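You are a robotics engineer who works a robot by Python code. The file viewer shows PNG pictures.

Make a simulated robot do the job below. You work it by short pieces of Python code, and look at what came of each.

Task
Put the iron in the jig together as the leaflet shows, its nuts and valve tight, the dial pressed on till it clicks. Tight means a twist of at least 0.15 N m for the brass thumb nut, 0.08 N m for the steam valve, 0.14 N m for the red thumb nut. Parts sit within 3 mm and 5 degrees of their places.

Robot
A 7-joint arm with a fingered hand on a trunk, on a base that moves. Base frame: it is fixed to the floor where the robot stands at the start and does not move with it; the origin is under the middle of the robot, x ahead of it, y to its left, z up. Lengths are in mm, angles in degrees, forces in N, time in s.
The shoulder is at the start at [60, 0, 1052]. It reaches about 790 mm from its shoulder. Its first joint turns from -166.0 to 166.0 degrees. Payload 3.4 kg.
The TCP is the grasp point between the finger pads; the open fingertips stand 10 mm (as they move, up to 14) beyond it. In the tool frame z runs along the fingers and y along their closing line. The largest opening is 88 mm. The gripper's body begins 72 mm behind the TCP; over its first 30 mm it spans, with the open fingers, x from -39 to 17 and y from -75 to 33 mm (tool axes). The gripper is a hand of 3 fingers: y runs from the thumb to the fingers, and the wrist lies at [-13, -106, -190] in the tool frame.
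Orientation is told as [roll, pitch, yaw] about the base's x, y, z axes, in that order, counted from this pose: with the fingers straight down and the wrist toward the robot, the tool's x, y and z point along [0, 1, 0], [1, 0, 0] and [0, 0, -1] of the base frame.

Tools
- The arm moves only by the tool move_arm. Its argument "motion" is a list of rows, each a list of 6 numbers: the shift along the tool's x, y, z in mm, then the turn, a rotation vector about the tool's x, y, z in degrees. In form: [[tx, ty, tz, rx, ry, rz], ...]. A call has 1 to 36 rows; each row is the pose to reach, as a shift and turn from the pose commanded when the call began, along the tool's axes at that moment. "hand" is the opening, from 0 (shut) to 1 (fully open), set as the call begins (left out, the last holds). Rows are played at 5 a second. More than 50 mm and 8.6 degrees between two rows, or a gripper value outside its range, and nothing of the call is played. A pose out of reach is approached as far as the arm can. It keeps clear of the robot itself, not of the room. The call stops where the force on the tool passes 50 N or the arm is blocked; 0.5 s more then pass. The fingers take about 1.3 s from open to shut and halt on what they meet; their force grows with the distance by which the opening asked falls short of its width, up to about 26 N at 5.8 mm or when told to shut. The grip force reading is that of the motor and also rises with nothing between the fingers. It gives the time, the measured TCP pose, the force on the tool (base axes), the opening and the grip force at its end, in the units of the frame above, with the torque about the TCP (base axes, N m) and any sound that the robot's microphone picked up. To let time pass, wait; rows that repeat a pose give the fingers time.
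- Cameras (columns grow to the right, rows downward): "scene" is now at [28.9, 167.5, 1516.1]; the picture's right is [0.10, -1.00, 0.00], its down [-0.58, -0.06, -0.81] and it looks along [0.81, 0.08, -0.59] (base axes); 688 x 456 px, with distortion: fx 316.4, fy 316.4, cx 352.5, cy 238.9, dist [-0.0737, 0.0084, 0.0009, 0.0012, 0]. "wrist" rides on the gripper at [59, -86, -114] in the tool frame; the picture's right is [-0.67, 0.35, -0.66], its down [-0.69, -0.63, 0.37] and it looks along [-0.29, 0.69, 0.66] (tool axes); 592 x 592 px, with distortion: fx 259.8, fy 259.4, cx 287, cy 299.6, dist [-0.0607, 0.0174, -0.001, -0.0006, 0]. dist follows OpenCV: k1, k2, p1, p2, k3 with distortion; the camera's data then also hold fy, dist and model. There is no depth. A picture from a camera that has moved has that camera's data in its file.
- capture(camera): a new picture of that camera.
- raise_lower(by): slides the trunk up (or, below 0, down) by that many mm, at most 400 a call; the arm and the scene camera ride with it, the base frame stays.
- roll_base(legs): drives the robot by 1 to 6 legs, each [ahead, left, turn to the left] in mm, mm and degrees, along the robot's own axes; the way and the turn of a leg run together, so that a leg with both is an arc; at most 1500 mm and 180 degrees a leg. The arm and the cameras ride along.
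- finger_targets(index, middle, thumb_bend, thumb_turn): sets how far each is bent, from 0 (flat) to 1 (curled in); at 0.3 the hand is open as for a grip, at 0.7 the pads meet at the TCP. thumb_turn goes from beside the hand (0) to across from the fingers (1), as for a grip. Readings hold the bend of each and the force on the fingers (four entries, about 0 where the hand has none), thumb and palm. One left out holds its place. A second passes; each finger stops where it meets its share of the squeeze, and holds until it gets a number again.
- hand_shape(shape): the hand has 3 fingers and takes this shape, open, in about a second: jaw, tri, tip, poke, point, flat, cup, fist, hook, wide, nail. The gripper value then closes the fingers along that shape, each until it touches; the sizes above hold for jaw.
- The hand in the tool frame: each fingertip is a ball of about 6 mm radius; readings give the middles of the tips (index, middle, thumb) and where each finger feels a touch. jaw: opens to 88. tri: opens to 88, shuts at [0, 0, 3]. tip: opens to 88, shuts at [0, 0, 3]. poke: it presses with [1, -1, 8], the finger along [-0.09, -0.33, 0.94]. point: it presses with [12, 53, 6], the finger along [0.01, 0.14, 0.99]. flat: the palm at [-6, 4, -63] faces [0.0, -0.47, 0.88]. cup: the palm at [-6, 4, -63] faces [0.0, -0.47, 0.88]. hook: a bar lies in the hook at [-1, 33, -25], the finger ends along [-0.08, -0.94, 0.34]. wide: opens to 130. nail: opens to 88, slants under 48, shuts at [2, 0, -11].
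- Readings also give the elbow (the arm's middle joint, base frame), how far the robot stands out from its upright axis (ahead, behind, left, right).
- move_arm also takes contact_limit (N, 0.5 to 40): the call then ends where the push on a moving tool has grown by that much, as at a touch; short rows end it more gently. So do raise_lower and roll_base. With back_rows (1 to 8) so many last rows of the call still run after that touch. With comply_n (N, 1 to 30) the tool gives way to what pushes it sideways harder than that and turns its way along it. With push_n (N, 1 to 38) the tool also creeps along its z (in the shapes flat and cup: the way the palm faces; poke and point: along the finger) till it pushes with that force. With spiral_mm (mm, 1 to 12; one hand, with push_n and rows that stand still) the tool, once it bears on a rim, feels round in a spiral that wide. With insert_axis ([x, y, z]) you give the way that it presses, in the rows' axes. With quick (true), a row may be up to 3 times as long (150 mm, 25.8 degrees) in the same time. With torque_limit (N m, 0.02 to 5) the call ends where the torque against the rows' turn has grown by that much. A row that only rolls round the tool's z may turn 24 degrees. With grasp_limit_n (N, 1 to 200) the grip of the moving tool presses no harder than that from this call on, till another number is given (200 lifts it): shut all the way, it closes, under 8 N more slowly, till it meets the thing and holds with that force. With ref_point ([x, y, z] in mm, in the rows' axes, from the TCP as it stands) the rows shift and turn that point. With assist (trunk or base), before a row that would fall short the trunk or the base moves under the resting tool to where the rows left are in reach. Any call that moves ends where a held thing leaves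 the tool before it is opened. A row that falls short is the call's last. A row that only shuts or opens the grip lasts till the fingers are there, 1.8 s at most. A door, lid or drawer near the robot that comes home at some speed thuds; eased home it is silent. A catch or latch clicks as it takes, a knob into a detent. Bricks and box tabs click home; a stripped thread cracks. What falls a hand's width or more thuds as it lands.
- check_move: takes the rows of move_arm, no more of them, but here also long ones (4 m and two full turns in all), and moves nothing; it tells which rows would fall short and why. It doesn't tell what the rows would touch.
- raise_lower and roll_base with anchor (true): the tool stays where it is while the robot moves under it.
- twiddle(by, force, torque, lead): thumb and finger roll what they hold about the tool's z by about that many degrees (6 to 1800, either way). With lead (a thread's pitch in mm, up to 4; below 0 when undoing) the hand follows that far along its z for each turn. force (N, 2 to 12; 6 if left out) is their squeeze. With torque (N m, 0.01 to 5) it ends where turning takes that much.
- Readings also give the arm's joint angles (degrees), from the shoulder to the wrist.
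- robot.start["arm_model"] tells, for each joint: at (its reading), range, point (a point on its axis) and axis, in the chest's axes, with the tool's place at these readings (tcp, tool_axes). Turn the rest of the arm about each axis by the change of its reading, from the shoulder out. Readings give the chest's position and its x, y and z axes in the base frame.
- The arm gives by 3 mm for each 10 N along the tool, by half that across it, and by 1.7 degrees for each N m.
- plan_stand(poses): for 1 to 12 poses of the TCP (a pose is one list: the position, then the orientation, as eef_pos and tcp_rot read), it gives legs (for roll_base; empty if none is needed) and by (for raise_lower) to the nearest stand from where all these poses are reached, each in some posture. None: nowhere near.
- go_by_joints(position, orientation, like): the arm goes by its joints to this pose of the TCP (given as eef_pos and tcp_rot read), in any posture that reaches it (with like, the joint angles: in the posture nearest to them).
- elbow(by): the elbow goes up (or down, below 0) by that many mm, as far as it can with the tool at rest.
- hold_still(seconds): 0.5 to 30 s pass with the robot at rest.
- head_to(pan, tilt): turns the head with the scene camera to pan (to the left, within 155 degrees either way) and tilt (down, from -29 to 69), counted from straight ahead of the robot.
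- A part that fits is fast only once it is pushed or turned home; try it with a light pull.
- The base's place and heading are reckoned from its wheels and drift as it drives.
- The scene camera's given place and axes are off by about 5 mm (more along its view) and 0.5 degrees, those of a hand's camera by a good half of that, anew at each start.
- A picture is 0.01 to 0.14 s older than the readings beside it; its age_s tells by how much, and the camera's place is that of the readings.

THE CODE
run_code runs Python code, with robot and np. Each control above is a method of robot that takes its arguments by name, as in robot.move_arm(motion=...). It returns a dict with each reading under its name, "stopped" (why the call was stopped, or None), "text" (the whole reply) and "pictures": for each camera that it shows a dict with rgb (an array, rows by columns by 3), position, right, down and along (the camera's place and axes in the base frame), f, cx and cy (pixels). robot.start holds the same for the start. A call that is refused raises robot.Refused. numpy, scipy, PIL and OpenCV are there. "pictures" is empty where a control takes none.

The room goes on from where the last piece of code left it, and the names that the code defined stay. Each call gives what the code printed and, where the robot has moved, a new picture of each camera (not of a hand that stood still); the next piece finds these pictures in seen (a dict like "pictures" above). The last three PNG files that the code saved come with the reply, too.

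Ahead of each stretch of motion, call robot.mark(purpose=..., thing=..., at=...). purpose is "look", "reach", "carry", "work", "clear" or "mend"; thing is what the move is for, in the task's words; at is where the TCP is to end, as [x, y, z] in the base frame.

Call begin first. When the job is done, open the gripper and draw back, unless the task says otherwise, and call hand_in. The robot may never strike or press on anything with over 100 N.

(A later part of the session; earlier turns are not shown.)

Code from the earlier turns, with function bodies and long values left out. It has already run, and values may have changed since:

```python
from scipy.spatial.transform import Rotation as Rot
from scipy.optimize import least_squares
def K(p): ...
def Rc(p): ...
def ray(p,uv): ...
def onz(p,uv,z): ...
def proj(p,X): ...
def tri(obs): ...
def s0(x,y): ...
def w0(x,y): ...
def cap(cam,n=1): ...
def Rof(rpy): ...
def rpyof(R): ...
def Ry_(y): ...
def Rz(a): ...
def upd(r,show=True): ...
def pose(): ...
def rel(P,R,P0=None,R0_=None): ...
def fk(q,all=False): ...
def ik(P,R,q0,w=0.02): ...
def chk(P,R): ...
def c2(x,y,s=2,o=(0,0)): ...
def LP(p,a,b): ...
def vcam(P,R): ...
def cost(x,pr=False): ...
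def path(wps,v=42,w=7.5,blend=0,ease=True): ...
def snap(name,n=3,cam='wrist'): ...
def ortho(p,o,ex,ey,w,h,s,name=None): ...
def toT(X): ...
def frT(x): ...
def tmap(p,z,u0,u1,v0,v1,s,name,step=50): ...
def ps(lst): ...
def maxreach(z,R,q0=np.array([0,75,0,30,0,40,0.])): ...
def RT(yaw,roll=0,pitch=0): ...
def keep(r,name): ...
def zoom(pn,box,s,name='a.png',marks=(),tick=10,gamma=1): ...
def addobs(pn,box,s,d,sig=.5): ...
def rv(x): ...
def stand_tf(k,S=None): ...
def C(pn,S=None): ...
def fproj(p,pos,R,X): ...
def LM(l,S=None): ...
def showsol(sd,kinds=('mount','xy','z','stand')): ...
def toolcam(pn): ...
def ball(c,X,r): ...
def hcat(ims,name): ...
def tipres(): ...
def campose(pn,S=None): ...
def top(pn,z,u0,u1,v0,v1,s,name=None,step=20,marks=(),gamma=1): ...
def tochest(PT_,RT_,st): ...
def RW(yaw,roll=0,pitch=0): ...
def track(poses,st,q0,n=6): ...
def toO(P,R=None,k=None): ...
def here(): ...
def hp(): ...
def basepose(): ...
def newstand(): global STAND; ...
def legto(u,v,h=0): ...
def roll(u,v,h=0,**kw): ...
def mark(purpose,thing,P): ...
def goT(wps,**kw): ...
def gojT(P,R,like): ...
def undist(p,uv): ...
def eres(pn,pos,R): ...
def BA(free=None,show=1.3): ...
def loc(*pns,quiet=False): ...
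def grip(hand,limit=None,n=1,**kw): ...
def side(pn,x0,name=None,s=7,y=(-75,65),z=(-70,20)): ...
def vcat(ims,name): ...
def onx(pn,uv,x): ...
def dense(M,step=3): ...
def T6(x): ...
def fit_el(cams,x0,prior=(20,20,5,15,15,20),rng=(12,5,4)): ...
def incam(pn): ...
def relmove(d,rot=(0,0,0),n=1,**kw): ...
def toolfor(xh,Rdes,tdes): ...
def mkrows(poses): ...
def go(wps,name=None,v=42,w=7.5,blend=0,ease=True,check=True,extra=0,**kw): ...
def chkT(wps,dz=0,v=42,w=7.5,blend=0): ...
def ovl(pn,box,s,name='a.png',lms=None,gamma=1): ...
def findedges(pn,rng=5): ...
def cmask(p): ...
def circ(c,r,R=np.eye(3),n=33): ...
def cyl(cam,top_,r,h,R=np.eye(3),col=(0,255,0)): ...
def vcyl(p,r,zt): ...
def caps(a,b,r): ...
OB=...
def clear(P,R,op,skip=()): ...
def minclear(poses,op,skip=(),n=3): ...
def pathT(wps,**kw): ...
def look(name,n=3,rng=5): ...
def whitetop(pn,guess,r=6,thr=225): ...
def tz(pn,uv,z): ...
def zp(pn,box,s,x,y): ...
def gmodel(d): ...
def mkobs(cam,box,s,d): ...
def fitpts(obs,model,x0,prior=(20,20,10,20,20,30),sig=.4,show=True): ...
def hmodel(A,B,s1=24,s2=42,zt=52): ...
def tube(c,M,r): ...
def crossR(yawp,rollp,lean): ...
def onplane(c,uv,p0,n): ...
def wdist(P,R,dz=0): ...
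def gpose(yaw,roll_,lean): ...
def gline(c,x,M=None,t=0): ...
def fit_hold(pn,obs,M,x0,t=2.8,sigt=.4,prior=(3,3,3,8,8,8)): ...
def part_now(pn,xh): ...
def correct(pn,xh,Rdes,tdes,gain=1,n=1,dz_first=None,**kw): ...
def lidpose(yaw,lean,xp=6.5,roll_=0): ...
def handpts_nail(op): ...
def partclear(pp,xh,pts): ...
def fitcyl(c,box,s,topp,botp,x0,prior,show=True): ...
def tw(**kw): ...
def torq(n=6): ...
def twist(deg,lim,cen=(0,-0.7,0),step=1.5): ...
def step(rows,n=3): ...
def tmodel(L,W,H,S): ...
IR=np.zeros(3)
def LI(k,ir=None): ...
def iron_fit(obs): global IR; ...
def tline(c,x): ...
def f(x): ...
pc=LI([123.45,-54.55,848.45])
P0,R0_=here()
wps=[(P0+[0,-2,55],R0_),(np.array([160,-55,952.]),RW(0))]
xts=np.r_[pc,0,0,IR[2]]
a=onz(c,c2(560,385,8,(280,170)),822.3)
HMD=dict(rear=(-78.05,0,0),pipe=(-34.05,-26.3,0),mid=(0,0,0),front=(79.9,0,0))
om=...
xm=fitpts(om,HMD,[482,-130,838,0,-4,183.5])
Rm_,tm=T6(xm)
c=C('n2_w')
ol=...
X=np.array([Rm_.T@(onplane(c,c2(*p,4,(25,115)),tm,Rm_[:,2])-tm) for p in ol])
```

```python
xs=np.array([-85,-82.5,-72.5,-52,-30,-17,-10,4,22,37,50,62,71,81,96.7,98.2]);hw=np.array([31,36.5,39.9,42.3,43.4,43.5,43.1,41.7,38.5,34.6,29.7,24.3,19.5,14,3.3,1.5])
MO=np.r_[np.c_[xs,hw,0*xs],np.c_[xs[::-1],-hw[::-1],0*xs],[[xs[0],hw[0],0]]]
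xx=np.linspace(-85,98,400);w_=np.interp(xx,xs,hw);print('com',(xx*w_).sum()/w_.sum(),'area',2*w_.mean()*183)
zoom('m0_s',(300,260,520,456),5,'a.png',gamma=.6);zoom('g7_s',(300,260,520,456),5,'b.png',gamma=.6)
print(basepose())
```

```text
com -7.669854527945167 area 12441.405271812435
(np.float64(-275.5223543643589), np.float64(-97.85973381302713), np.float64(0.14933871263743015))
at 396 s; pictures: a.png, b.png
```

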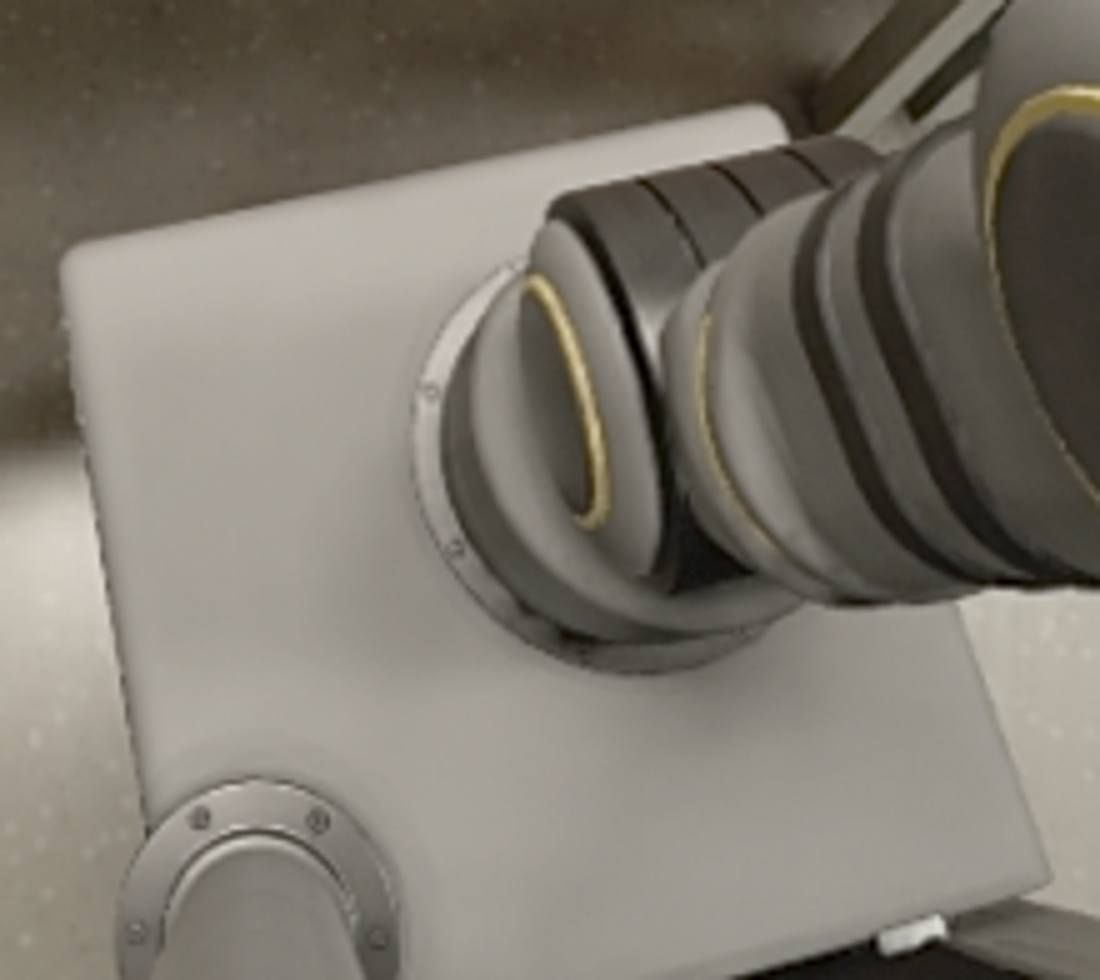

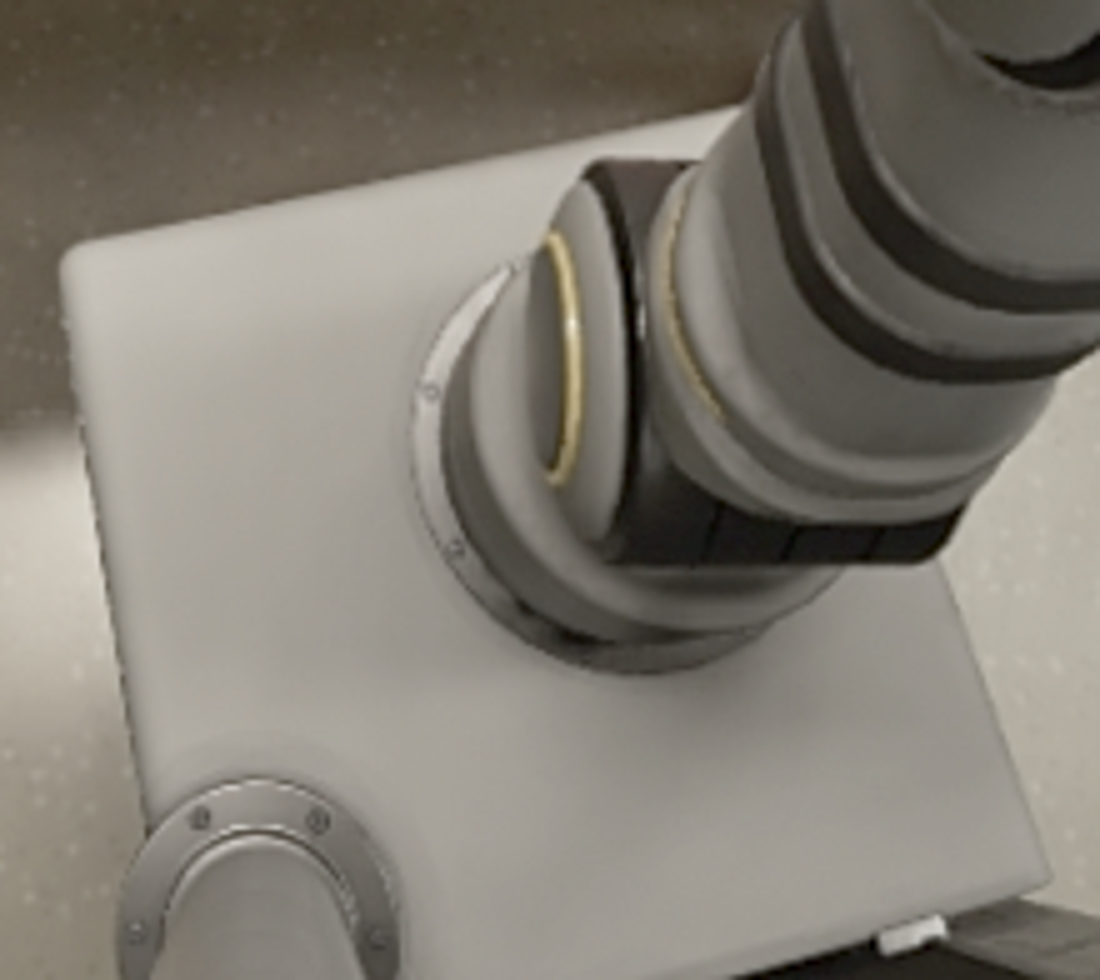

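```python
c=C('m0_s');u0,v0,h0=basepose();bx=(300,260)
rim=[(520,258),(440,330),(411,430),(440,560),(520,640),(630,674),(740,650),(800,610)]
for dz in (-120,-140,-165,-190):
    z=833.5+dz;Pp=np.array([Rz(h0).T@(onz(c,c2(*p,5,bx),z)-[u0,v0,0]) for p in rim])[:,:2]
    A=np.c_[2*Pp,np.ones(len(Pp))];s_=np.linalg.lstsq(A,(Pp**2).sum(1),rcond=None)[0];rr=np.sqrt(s_[2]+s_[0]**2+s_[1]**2)
    cs=[(Rz(h0).T@(onz(c,c2(*p,5,bx),z-5)-[u0,v0,0]))[:2].round() for p in ((58,243),(780,97),(1050,880))]
    print(dz,s_[:2].round(1),round(rr,1),cs)
print(robot.start['arm_model'])
```

```text
-120 [58.  12.1] 71.2 [array([166., 186.]), array([165., -83.]), array([-95., -79.])]
-140 [59.8  7.1] 73.8 [array([172., 188.]), array([171., -91.]), array([-99., -87.])]
-165 [62.2  0.9] 77.1 [array([179., 189.]), array([ 178., -102.]), array([-103.,  -98.])]
-190 [64.6 -5.3] 80.4 [array([186., 191.]), array([ 186., -112.]), array([-108., -108.])]
{'at': [17.19, -19.41, -10.39, 125.86, 19.79, 41.59, -39.17], 'range': [[-164.0, 164.0], [-84.0, 118.0], [-147.0, 147.0], [2.0, 147.0], [-164.0, 164.0], [-115.0, 115.0], [-172.0, 172.0]], 'point': [[60.6, -0.4, -153.2], [60.7, -0.4, 0.3], [36.0, 7.2, 74.0], [6.8, 9.7, 257.1], [100.3, -38.2, 261.2], [282.1, -126.8, 200.3], [324.2, -126.8, 144.4]], 'axis': [[-0.0007, 0.0004, -1.0], [0.2956, 0.9553, 0.0002], [-0.3168, 0.0979, 0.9434], [0.4534, 0.8893, 0.06], [0.8608, -0.4194, -0.2883], [0.5049, 0.7751, 0.38], [0.6013, 0.0001, -0.799]], 'slides': [False, False, False, False, False, False, False], 'tcp': [387.9, -114.1, 10.4], 'tool_axes': [[0.0002, 1.0, 0.0002], [1.0, -0.0002, -0.0006], [-0.0006, 0.0002, -1.0]]}
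at 396 s; pictures: none, as the robot has not moved
```

```python
Pm=Rm_@np.array([-8,0,-1.2])+tm;print(Pm)
mark('reach','mica shield',Pm+[0,0,0])
r=upd(robot.raise_lower(by=90));hp()
r=roll(-160,-75,0)
snap('m1');snap('m1',cam='scene');loc('m1_w','m1_s');print(basepose());hp()
r=upd(robot.hand_shape(shape='cup'));print(r['fingertips'],r['bend'])
snap('m2');zoom('m2_w',(200,150,500,450),3,'a.png')
```

```text
[ 488.4  -129.18  837.31]
t 397.7 pos [559.5, 199.7, 1042.1] rot [-0.2, -0.1, 11.4] F [0.6, -0.1, -0.2] T [0.05, -0.01, -0.01] open 52.4 gf 0.1 stop None
  T: [ 162.5  -55.9 1042.1] yaw 0.1 roll -0.2 pitch -0.1 q [0, -16, 4, 103, -2, 56, 5] chest z 921.8
t 399.2 pos [669.7, 244.3, 1042.1] rot [-0.2, -0.1, 11.3] F [-0.4, 0.2, -0.9] T [0.02, 0.02, 0.01] open 52.4 gf 0.1 stop None
  base [-154.4  -72.8    0.3]
  T: [ 279.3  -33.7 1042.1] yaw 0.0 roll -0.2 pitch -0.1 q [0, -16, 4, 103, -2, 56, 5] chest z 921.8
loc [('m1_w', ['pBC', 'pCD', 'mAB', 'mBC', 'mCD', 'mDA'], array([-0.01,  0.  ,  0.19,  0.02, -0.08,  0.01])), ('m1_s', ['pAB', 'pBC', 'pCD', 'pDA', 'mAB', 'mBC', 'mCD', 'mDA'], array([ 0.02, -0.  , -0.01,  0.03, -0.05, -0.02]))] [(('stand', 7), array([-4.49,  0.31, -0.45]), array([0.54, 0.95, 0.09]))]
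(np.float64(-155.83463228939894), np.float64(-73.29589885829137), np.float64(0.24628772142058075))
  T: [ 277.9  -34.9 1042.1] yaw -0.1 roll -0.2 pitch -0.1 q [0, -16, 4, 103, -2, 56, 5] chest z 921.8
t 400.1 pos [669.4, 244.3, 1042.2] rot [-0.2, -0.1, 11.3] F [0.2, -0.3, -0.4] T [-0.01, 0.0, -0.06] open 55.3 gf 0.0 stop None
[[15.9, 81.9, -22.4], [-7.5, 90.0, -16.3], [47.2, 31.1, -27.9]] [0.0, 0.0, 0.74, 0.31]
at 400 s; pictures: scene, wrist, a.png
```

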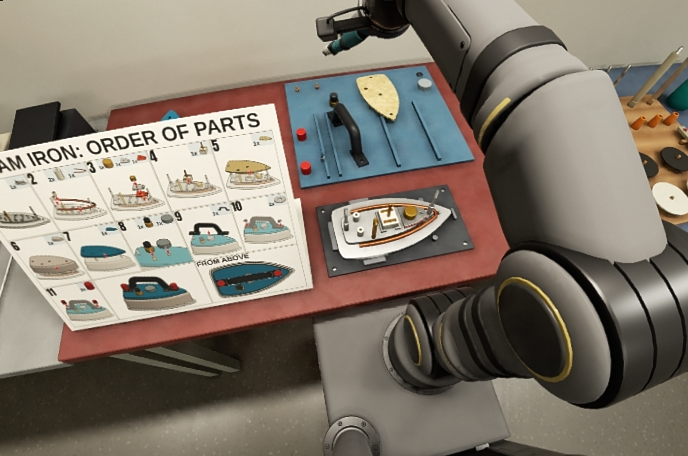

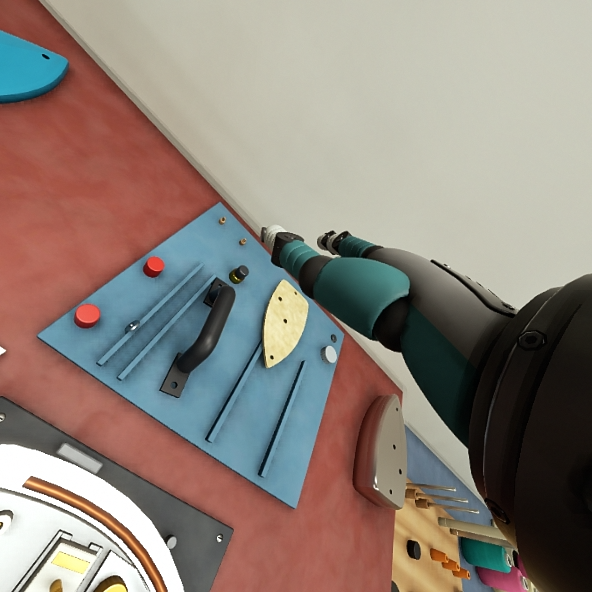

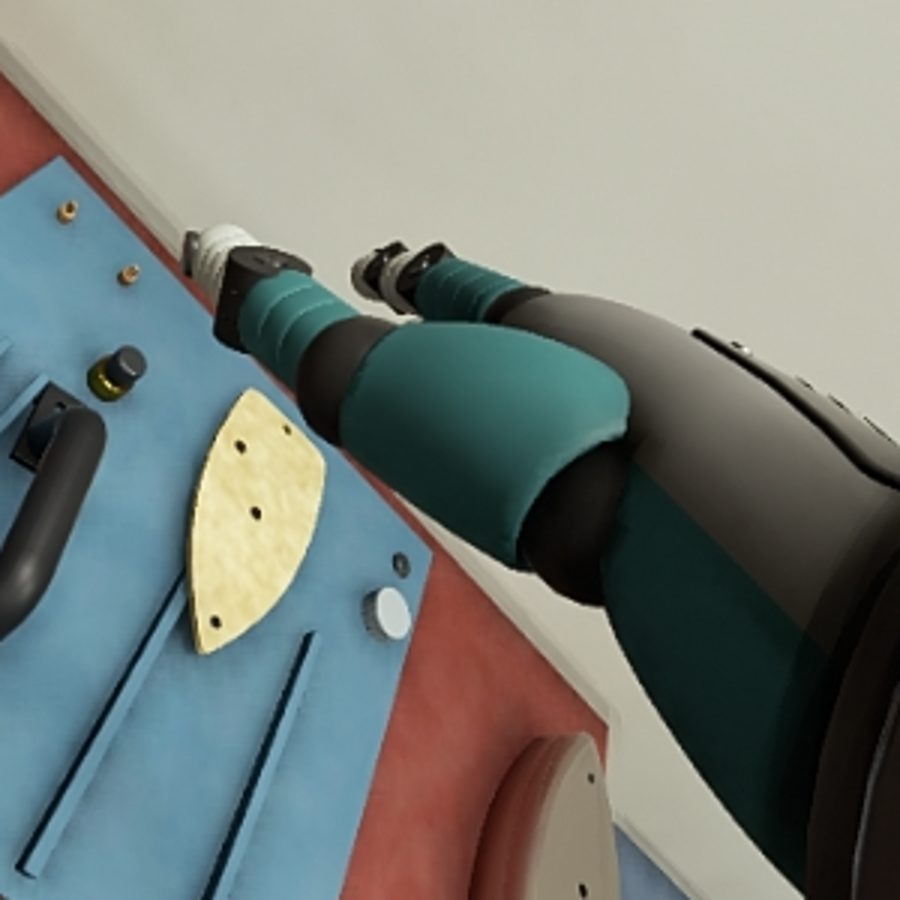

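```python
def crossR2(yawp,lean,rollp=0,side=-1):
    """side=-1: tool x = +axis ; lean>0 moves the wrist toward tool +x"""
    return RW(yawp,-lean,rollp)
Rg_=RW(-86.5,3,0);print('wrist',(Pm+Rg_@[-13,-106,-190]).round(),wdist(Pm+[0,0,2],Rg_))
wps=[(np.array([400,-90,975.]),RW(-50,0,0)),(np.array([465,-135,915.]),Rg_)]
print(chkT(wps+[(Pm+[0,0,2],Rg_)],blend=1))
r=goT(wps,blend=1,hand=0.72,extra=1);print(r['fingertips'],r['bend'],r['elbow'])
snap('m3');zoom('m3_w',(200,150,500,450),3,'a.png')
```

```text
wrist [ 459.  -25. 1026.] 567.2666595122314
every row is in reach
t 404.4 pos [873.3, 181.9, 914.7] rot [2.8, 0.0, -75.2] F [0.0, 0.3, 0.3] T [0.0, -0.01, 0.0] open 40.8 gf 0.1 stop None
    {"joints allow a turn about the tool's z of": [0.0, -150.0]}
  T: [ 465.2 -136.2  914.7] yaw -86.6 roll 2.8 pitch 0.0 q [-4, 53, 2, 34, -39, 91, 91] chest z 921.8
[[14.3, 76.2, -15.6], [-7.6, 85.1, -12.1], [45.1, 33.9, -29.1]] [0.05, 0.04, 0.35, 0.25] [528.9, 197.0, 1052.1]
at 404 s; pictures: scene, wrist, a.png
```

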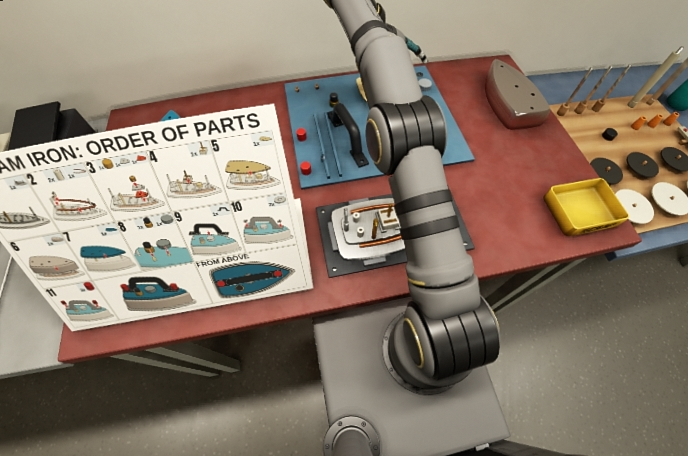

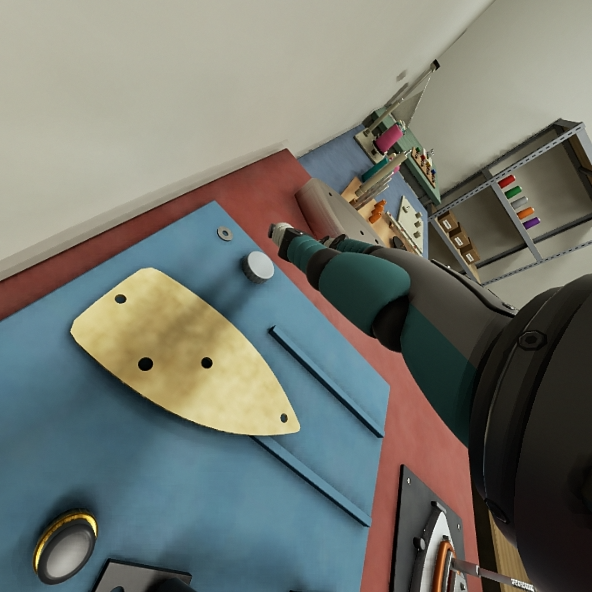

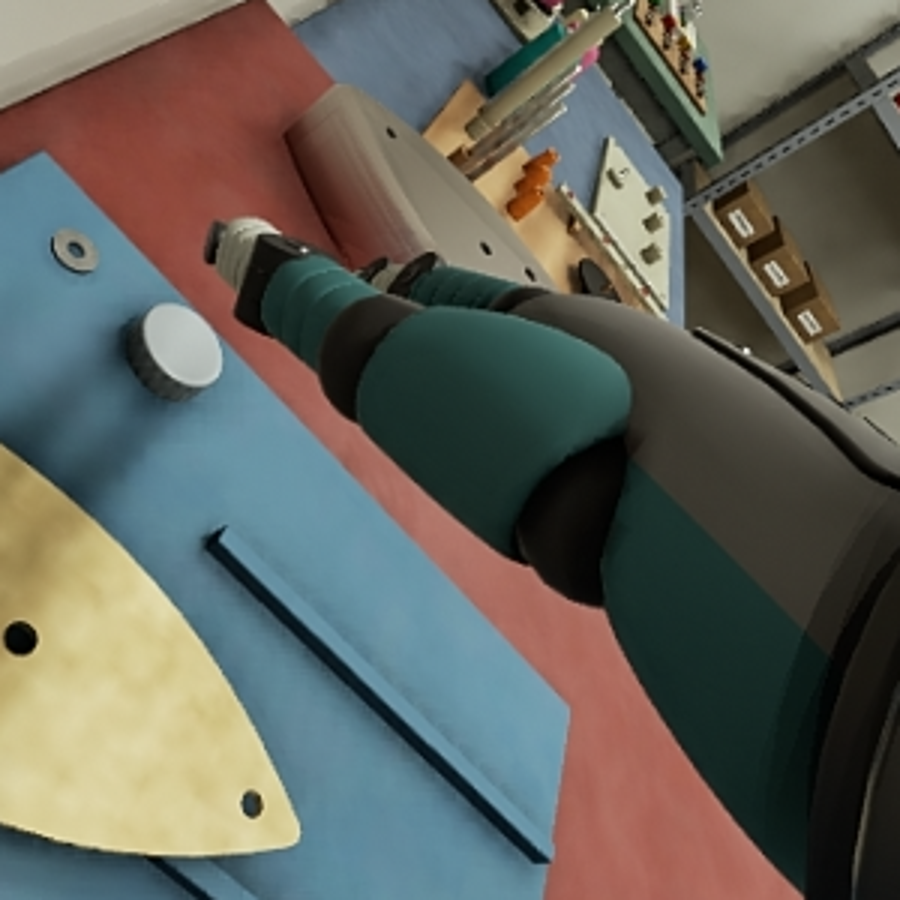

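```python
r=grip(0,200,n=2);print(r['bend'])
r=upd(robot.finger_targets(thumb_bend=0.3,thumb_turn=1.0));print(r['fingertips'],r['bend'],r['shape'])
look('m4');zoom('m4_w',(260,200,400,340),7,'a.png',gamma=.7)
```

```text
t 406.9 pos [873.3, 181.8, 914.7] rot [2.8, 0.0, -75.2] F [-1.6, 0.7, 1.4] T [0.02, 0.02, 0.01] open 0.1 gf 0.2 stop None
    {'mean force': [-0.06, 0.01, -0.04], "joints allow a turn about the tool's z of": [0.0, -150.0]}
  tips [[7.6, 21.0, -0.5], [-8.6, 21.0, 4.7], [45.1, 33.9, -29.1]] ff [0.0, 0.1, 0.0, 0.0, 0.0, 0.0]
[0.59, 0.55, 0.73, 0.23]
t 408.5 pos [873.3, 181.8, 914.7] rot [2.8, 0.0, -75.2] F [0.1, 0.2, -0.1] T [0.0, 0.01, -0.01] open 56.0 gf 0.1 stop None
    {'mean force': [-0.12, 0.17, 0.17]}
[[6.3, 14.3, -2.0], [-8.0, 13.3, 2.9], [40.8, -48.8, -6.3]] [0.68, 0.64, 0.33, 0.66] fingers
  cam says [ 466.   -134.98  915.22] [  2.87   0.12 -86.58] ['pBC', 'pCD', 'pDA', 'mBC', 'mCD', 'mDA']
at 408 s; pictures: scene, wrist, a.png
```

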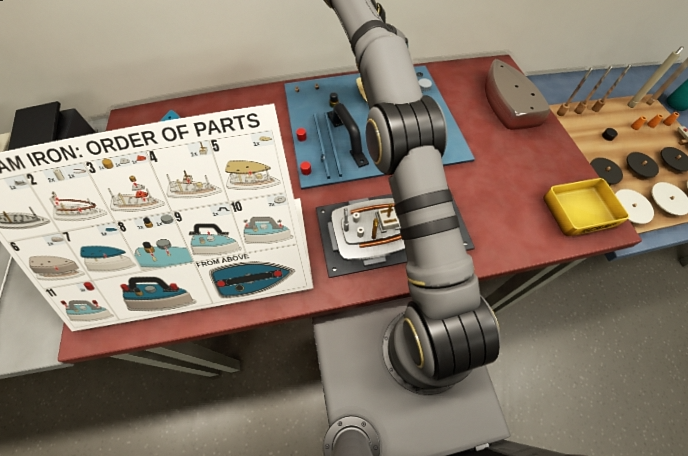

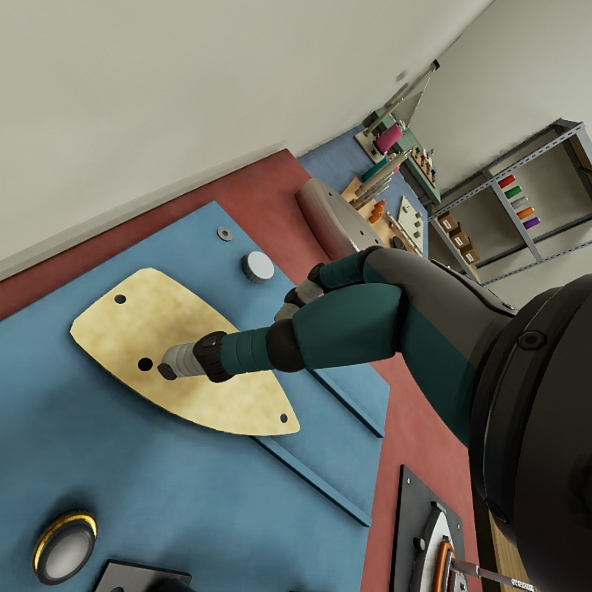

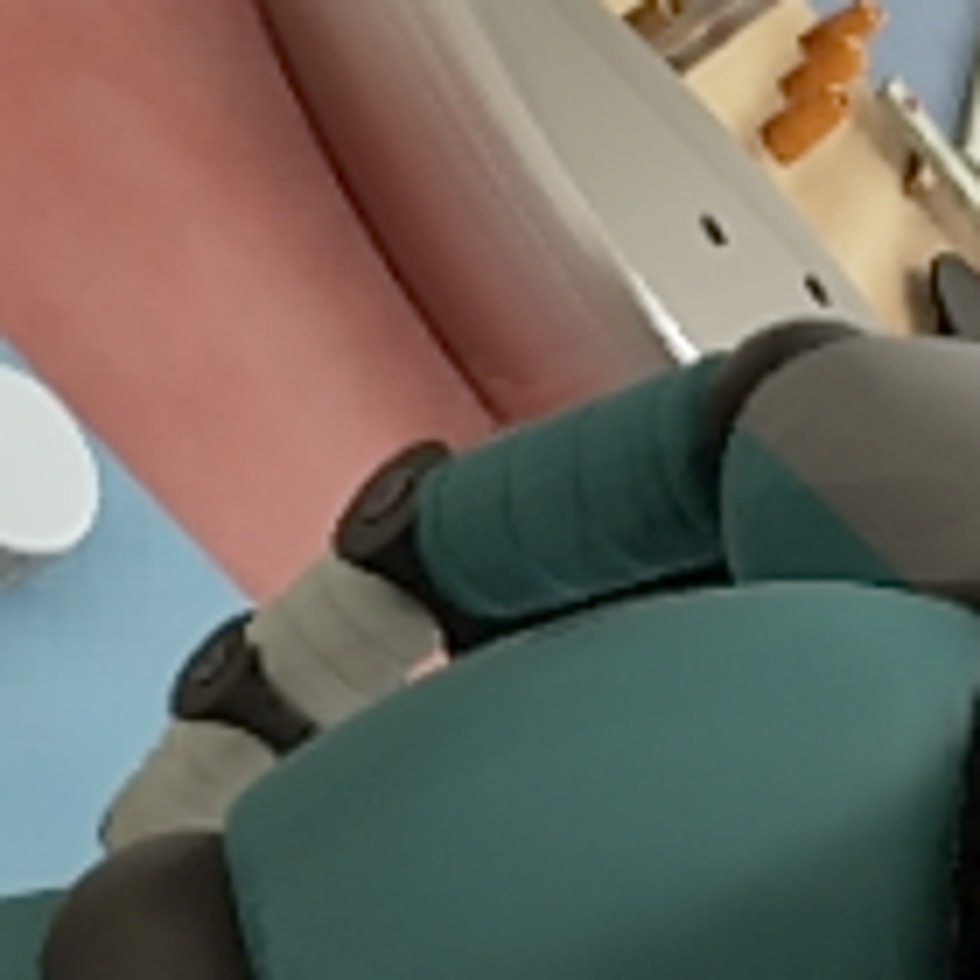

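```python
bx=(280,225,390,330)
ims=[zoom(pn,bx,6,None,gamma=.5) for pn in ('g1_w','n3_w','g4_w')]
hcat(ims,'a.png')
ims=[zoom(pn,bx,6,None,gamma=.5) for pn in ('m2_w','m3_w','m4_w')]
hcat(ims,'b.png')
r=upd(robot.hold_still(seconds=0.5));print(r['fingertips'],r['bend'])
```

```text
t 409.0 pos [873.3, 181.8, 914.7] rot [2.8, 0.0, -75.2] F [-0.5, 0.2, -0.4] T [-0.01, -0.02, 0.0] open 51.5 gf 0.0 stop None
    {'mean force': [0.13, -0.1, -0.41]}
[[6.3, 14.3, -2.0], [-8.0, 13.3, 2.9], [14.9, -52.0, -0.8]] [0.68, 0.64, 0.33, 0.86]
at 409 s; pictures: scene, wrist, a.png, b.png
```

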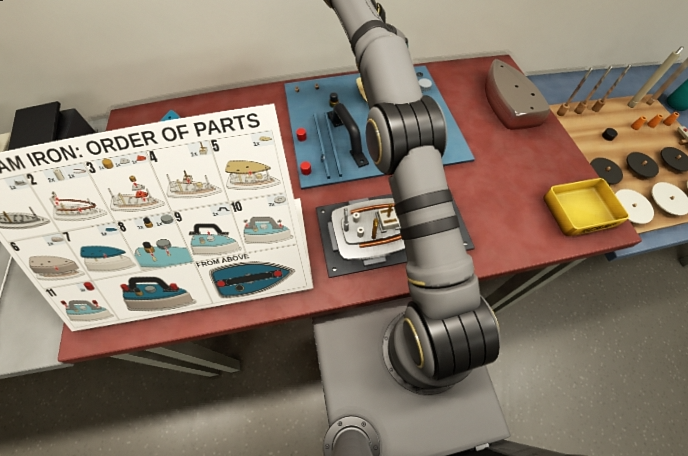

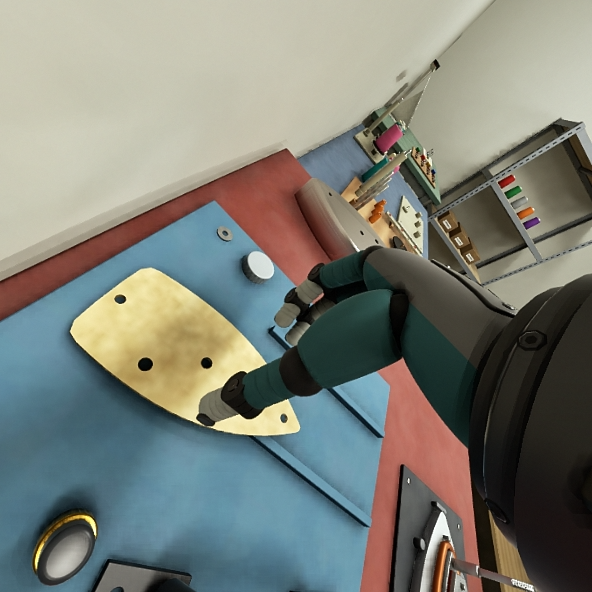

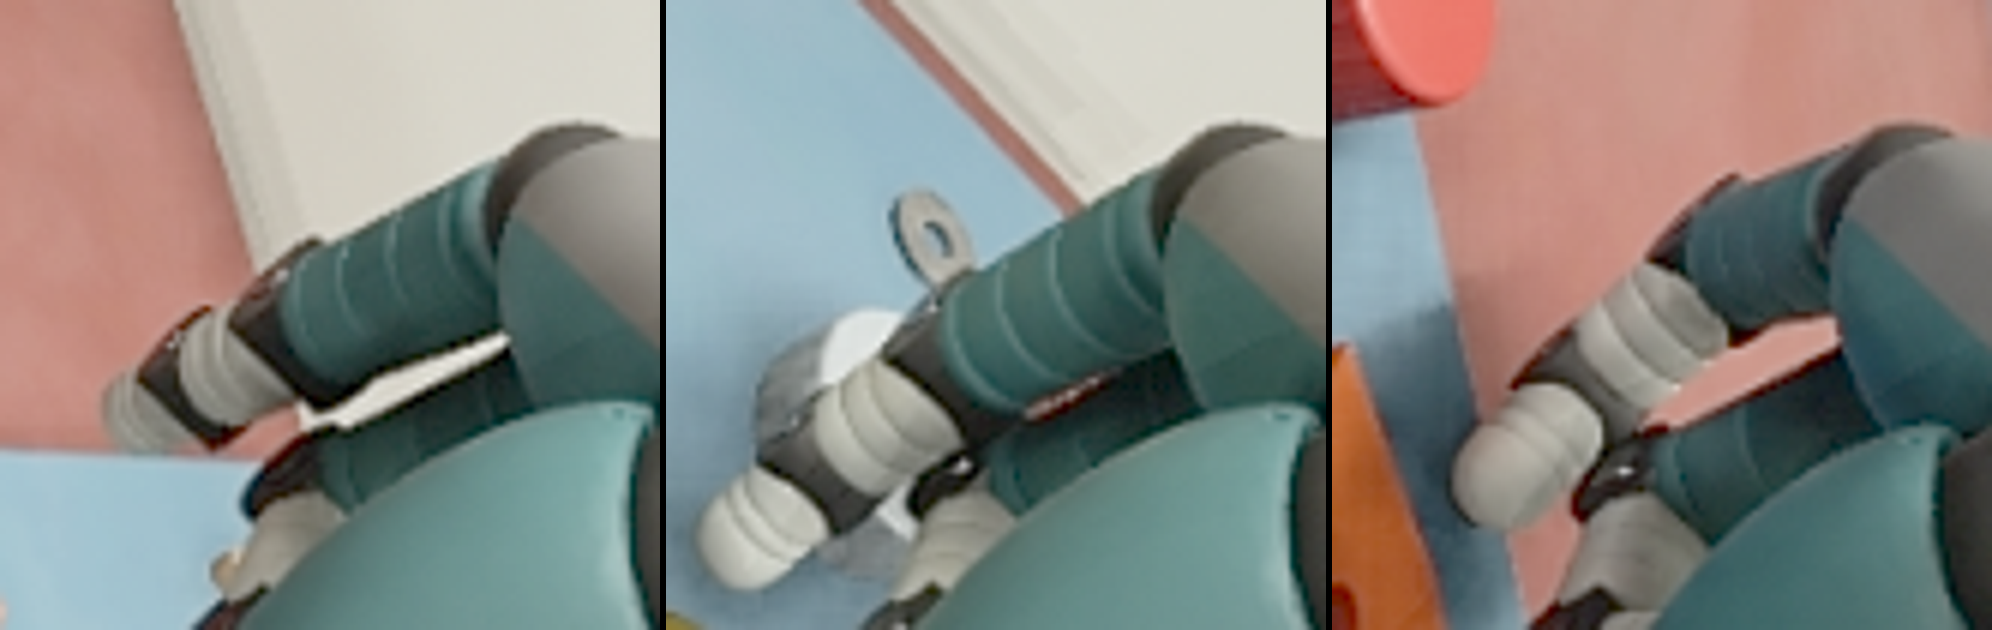

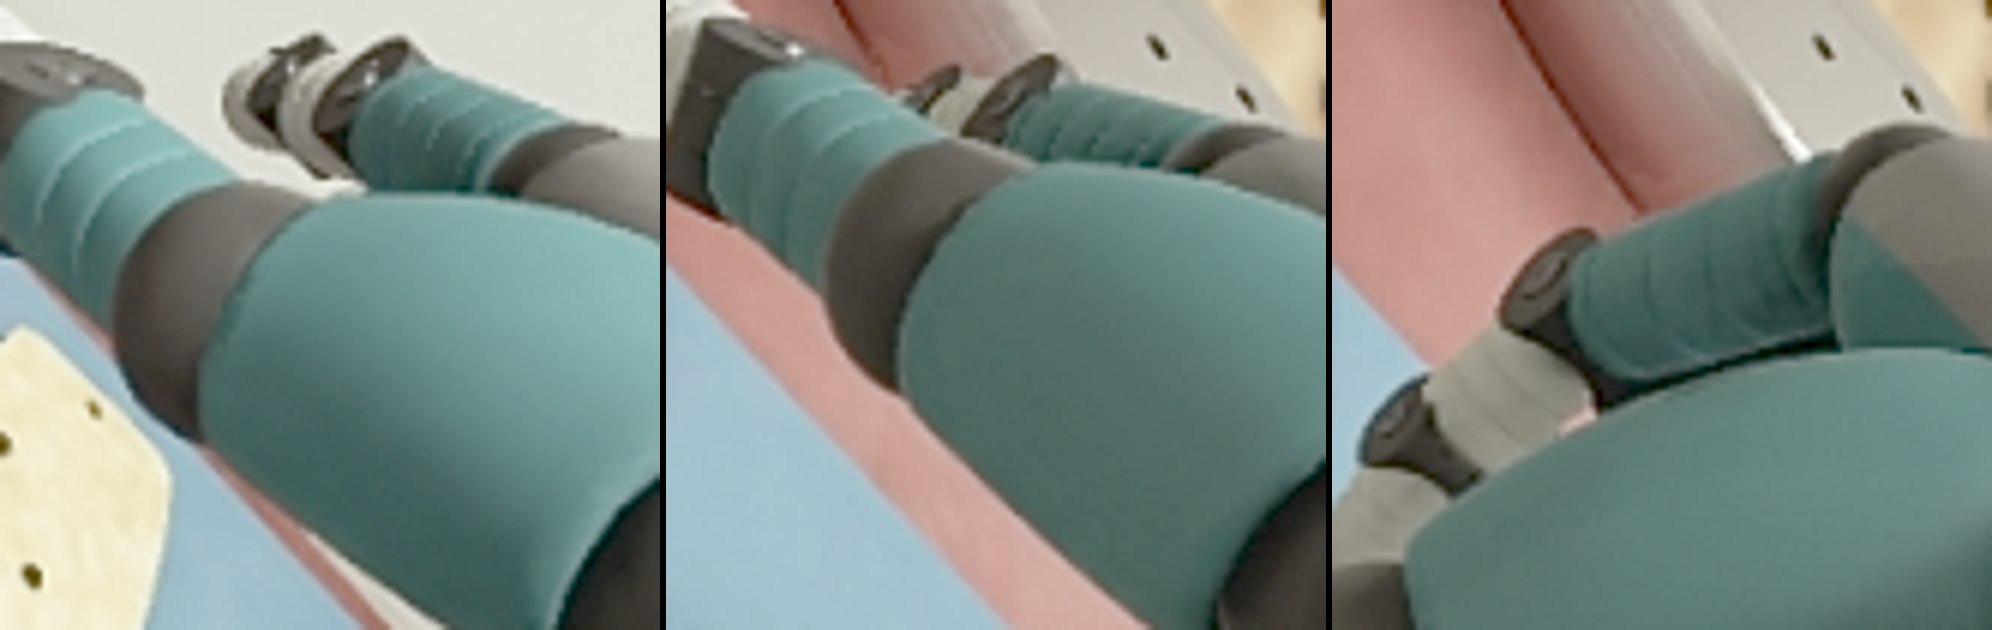

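```python
ct=toolcam('m4_w');bx=(280,225)
D={'open':((275,278),(178,340),(1.2,49.5,2.3)),'cup1':((362,85),(285,70),(15.9,81.9,-22.4)),'cup.72':((349,97),(262,92),(14.3,76.2,-15.6)),'cup0':((216,275),(63,422),(6.3,14.3,-2.0)),'tip44':((254,318),(124,425),(-0.1,27,4.6)),'nail':((358,218),(216,358),(0,29.7,-11.2))}
pn_=np.array([0,-0.47,0.88]);pd_=np.array([0,0.88,0.47])
def fing(g,q):
    M=g[:3];L=g[3:6];Ra=Rot.from_rotvec(pn_*np.radians(q[0])).as_matrix()@Rot.from_rotvec(pd_*np.radians(g[7])).as_matrix()
    a=np.radians(np.cumsum(q[1:]));p=[M]
    for l,t in zip(L,a): p.append(p[-1]+l*Ra@(pd_*np.cos(t)+pn_*np.sin(t)))
    return np.array(p),Ra[:,0]
g0=np.array([8,25,-62,36,19,15,7,0.])
def f(x):
    g=x[:8];e=[(g-g0)/[5,6,6,4,3,3,1,6],(proj(ct,g[:3])[0]-c2(572,208,6,bx))/2]
    for i,(k,(a,b,t)) in enumerate(D.items()):
        q=x[8+4*i:12+4*i];p,n=fing(g,q)
        e+=[(p[3]-t)/.7,(proj(ct,p[1]+n*g[6])[0]-c2(*a,6,bx))/.7,(proj(ct,p[2]+n*g[6]*.9)[0]-c2(*b,6,bx))/.7,[(q[3]-.7*q[2])/20]]
    return np.concatenate(e)
s=least_squares(f,np.r_[g0,np.tile([0,30,15,10],len(D))],loss='soft_l1');g=s.x[:8];print(g.round(1),np.sqrt(np.mean(s.fun**2)))
def slant(g,q):
    p,_=fing(g,q);d=p[3]-p[2];return np.degrees(np.arctan2(d[1],d[2])),p
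Q={}
for i,k in enumerate(D):
    q=s.x[8+4*i:12+4*i];Q[k]=q;sl,p=slant(g,q);print(k,q.round(),'slant %.0f'%sl,p[1:].round(0).tolist())
for t in np.arange(0,1.01,.1):
    sl,p=slant(g,Q['cup1']*(1-t)+Q['cup0']*t);print(round(t,1),p[3].round(1),round(sl))
```

```text
[  8.7  24.6 -66.2  36.9  22.   14.5   6.7  -4.9] 0.4267837848715323
open [ 4. 39.  3.  9.] slant 12 [[5.0, 39.0, -33.0], [2.0, 47.0, -12.0], [0.0, 49.0, 2.0]]
cup1 [-7.  7.  6. -1.] slant 51 [[12.0, 55.0, -45.0], [15.0, 71.0, -31.0], [16.0, 82.0, -22.0]]
cup.72 [-7.  9.  8. 15.] slant 30 [[12.0, 54.0, -44.0], [14.0, 69.0, -28.0], [15.0, 76.0, -16.0]]
cup0 [-9. 47. 39. 30.] slant -53 [[10.0, 34.0, -31.0], [9.0, 26.0, -11.0], [7.0, 14.0, -2.0]]
tip44 [ 6. 47. 16. 22.] slant -24 [[4.0, 34.0, -31.0], [1.0, 33.0, -9.0], [-0.0, 27.0, 4.0]]
nail [ 9. 21. 57. 46.] slant -62 [[2.0, 48.0, -39.0], [-1.0, 42.0, -18.0], [-0.0, 29.0, -11.0]]
0.0 [ 15.9  82.4 -22. ] 51
0.1 [ 15.3  77.1 -16. ] 40
0.2 [ 14.6  71.2 -10.8] 30
0.3 [13.8 64.6 -6.4] 20
0.4 [12.9 57.7 -2.9] 9
0.5 [12.  50.4 -0.4] -1
0.6 [10.9 42.9  1.2] -11
0.7 [ 9.9 35.5  1.8] -22
0.8 [ 8.8 28.1  1.5] -32
0.9 [ 7.7 21.   0.2] -43
1.0 [ 6.6 14.2 -2. ] -53
at 409 s; pictures: none, as the robot has not moved
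```

```python
r=upd(robot.hand_shape(shape='wide'));print(r['fingertips'],r['bend'])
o4m=mkobs(C('m4_w'),(0,0),1,dict(rear=(120.3,299.2),pipe=(145.8,364.3),mid=(207,362.8),front=(284,418)))
zoom('m4_w',(60,255,310,445),4,'a.png',[(proj(C('m4_w'),MO@Rm_.T+tm),(255,0,0),'l'),(proj(C('m4_w'),np.array(list(HMD.values()))@Rm_.T+tm),(0,255,0))])
Pm=Rm_@np.array([-10,0,-1.2])+tm
Pg=np.r_[Pm[:2],837.2]
r=goT([(Pg+[-6,0,45],Rg_),(Pg+[0,0,16],Rg_)],hand=0.8,blend=.5,extra=1);print(r['fingertips'],r['bend'])
look('m5');c=C('m5_w');zoom('m5_w',(100,200,420,480),3,'b.png',[(proj(c,MO@Rm_.T+tm),(255,0,0),'l'),(proj(c,np.array(list(HMD.values()))@Rm_.T+tm),(0,255,0))])
```

```text
t 409.9 pos [873.3, 181.8, 914.7] rot [2.8, 0.0, -75.2] F [0.5, 0.9, 0.4] T [-0.03, 0.02, -0.01] open 126.7 gf 0.1 stop None
[[4.8, 66.8, -9.3], [-8.8, 66.9, -9.5], [-0.3, -70.5, -11.9]] [0.18, 0.18, 0.0, 1.0]
t 411.1 pos [897.3, 196.5, 851.9] rot [3.2, 0.0, -75.2] F [-0.2, 0.0, 0.3] T [-0.01, 0.03, 0.02] open 107.5 gf 13.2 stop None
    {"joints allow a turn about the tool's z of": [0.0, -140.0]}
  T: [ 491.6 -126.6  851.9] yaw -86.6 roll 3.2 pitch 0.0 q [-5, 65, 2, 24, -39, 90, 93] chest z 921.8
[[4.7, 53.4, -0.9], [-9.0, 56.4, -1.3], [1.7, -54.7, -2.3]] [0.29, 0.26, 0.01, 1.0]
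  cam says [ 491.52 -125.95  852.3 ] [  3.09   0.01 -86.61] ['pBC', 'mBC', 'mCD', 'mDA']
at 411 s; pictures: scene, wrist, a.png, b.png
```

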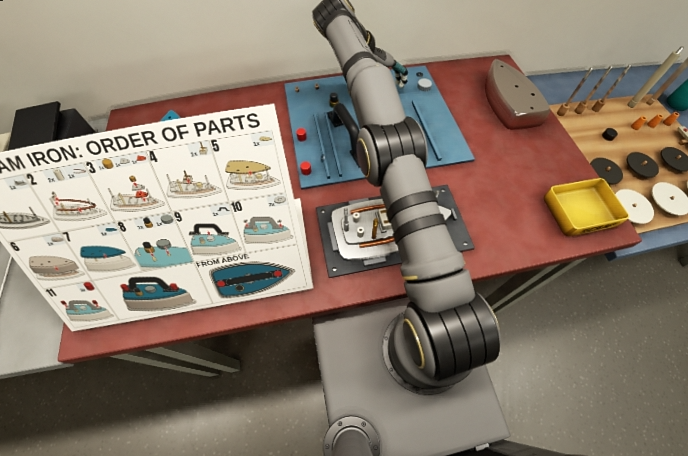

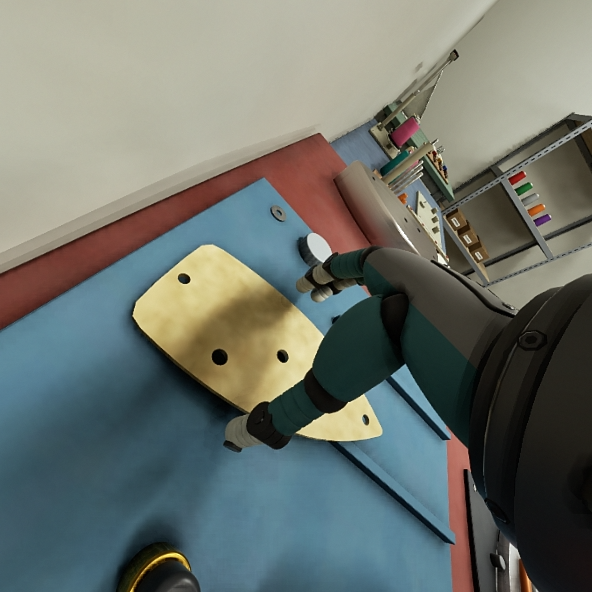

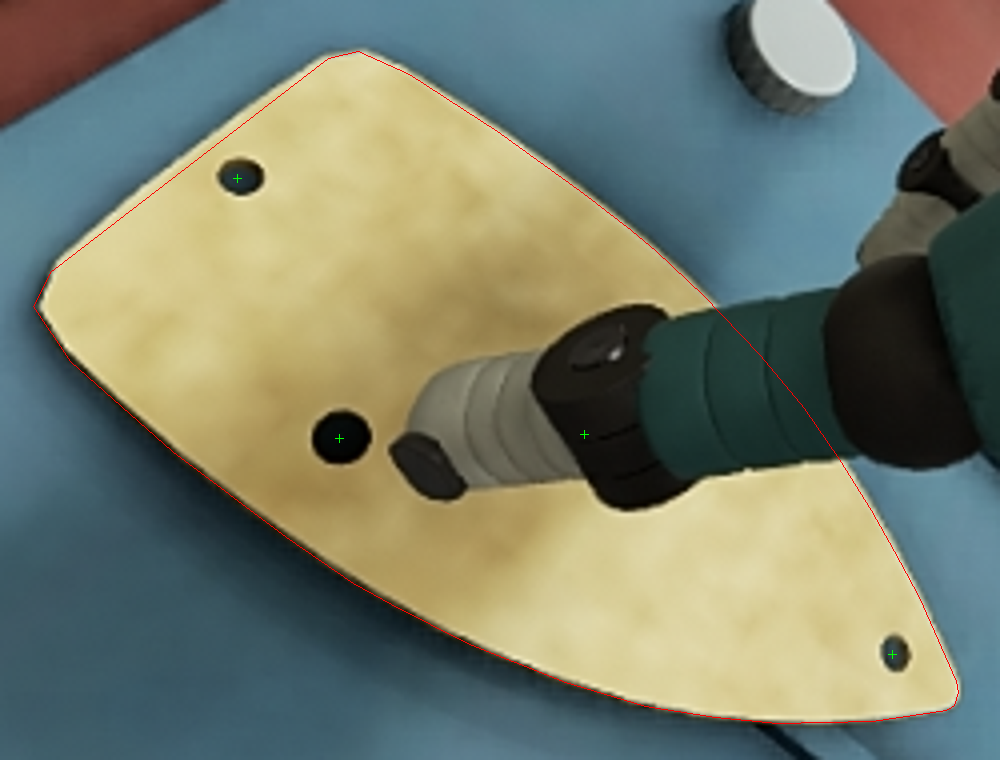

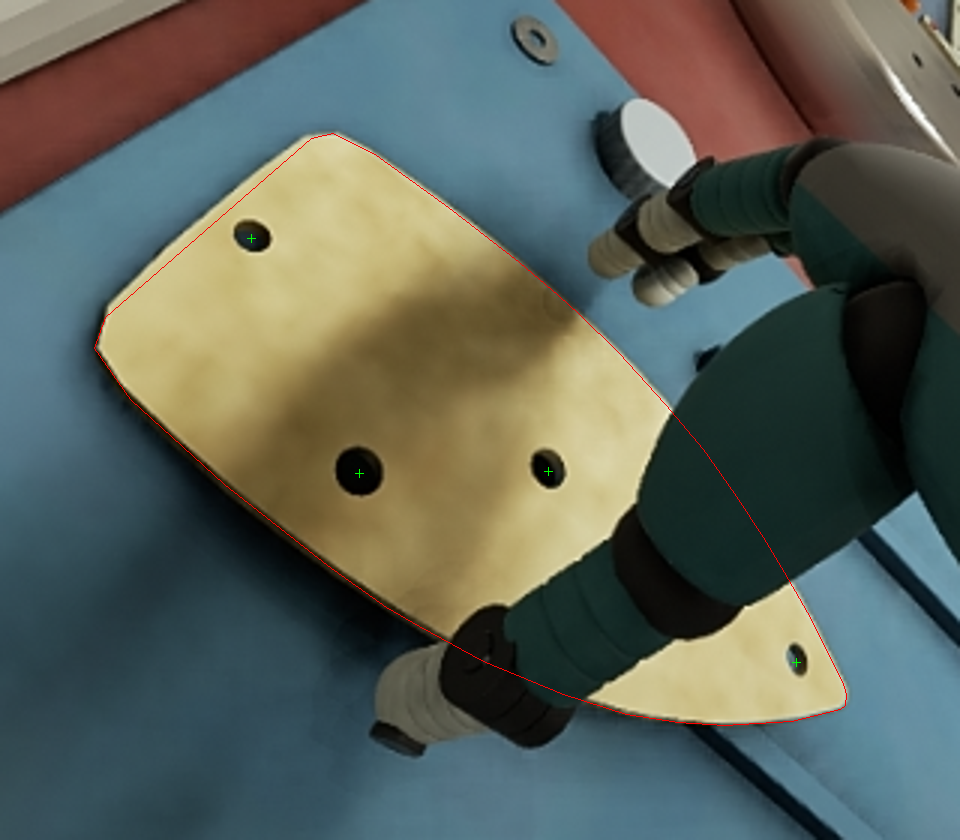

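```python
def thumbslant(uv,tip,L=22.5,xo=7):
    o,d=ray(ct,uv);o=np.ravel(o);d=np.ravel(d)
    for xo in (6,7,8):
        p=o+d*((tip[0]+xo-o[0])/d[0]);v=np.array(tip)-p;print('   xo',xo,p.round(1),'len %.1f'%np.hypot(v[1],v[2]),'slant out %.0f'%np.degrees(np.arctan2(-v[1],v[2])))
thumbslant(c2(482,655,3,(100,200)),[1.7,-54.7,-2.3]);thumbslant(c2(512,805,2,(0,0)),[-0.9,-48.8,2.6]);thumbslant(c2(452,630,4,(150,250)),[0.1,-29.6,-6.1])
Pt,Rt=incam('m5_w');d=np.r_[Pm[:2]-(Rt@np.array([0,0,0]))[:2],836.0]-Pt;print(d.round(1))
r=relmove(d*[.8,.8,1],n=4,extra=1,contact_limit=1.5);print(r['fingertips'],r['finger forces'],r.get('touch'))
look('m6');c=C('m6_w');Pt,Rt=incam('m6_w')
for t_ in r['fingertips']: print((Pt+Rt@t_).round(1),(Rm_.T@(Pt+Rt@t_-tm)).round(1))
zoom('m6_w',(200,240,360,460),5,'b.png',[(proj(c,MO@Rm_.T+tm),(255,0,0),'l')])
```

```text
xo 6 [  7.7 -53.2 -26.4] len 24.1 slant out 3
   xo 7 [  8.7 -53.9 -28. ] len 25.8 slant out 2
   xo 8 [  9.7 -54.6 -29.7] len 27.4 slant out 0
   xo 6 [  5.1 -43.4 -12.8] len 16.3 slant out 19
   xo 7 [  6.1 -44.2 -14.7] len 17.8 slant out 15
   xo 8 [  7.1 -45.1 -16.5] len 19.5 slant out 11
   xo 6 [  6.1 -47.2 -21.8] len 23.6 slant out -48
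   xo 7 [  7.1 -48.  -23.5] len 25.3 slant out -47
   xo 8 [  8.1 -48.8 -25.2] len 27.1 slant out -45
[ -1.1  -3.1 -16.3]
t 412.5 pos [893.9, 193.2, 837.3] rot [3.2, -0.1, -75.2] F [0.5, -0.9, 0.1] T [-0.01, -0.01, -0.01] open 103.3 gf 0.0 stop None
    {"joints allow a turn about the tool's z of": [0.0, -150.0]}
  T: [ 487.7 -129.2  837.3] yaw -86.6 roll 3.2 pitch -0.1 q [-4, 62, 1, 32, -38, 85, 96] chest z 921.8
[[4.7, 57.0, -1.3], [-9.2, 57.7, -0.9], [-0.5, -57.7, -3.0]] [0.0, 0.0, 0.0, 0.1, 0.1, 0.1] None
  cam says [ 488.88 -128.46  837.31] [  3.17  -0.   -86.61] ['pBC', 'mBC', 'mCD', 'mDA']
[ 496.9 -185.1  838.9] [-12.9  56.3   1.2]
[ 483.1 -186.6  837.7] [ 0.8 57.  -0.9]
[484.8 -70.9 840.3] [ -7.8 -58.4   1.2]
at 412 s; pictures: scene, wrist, b.png
```

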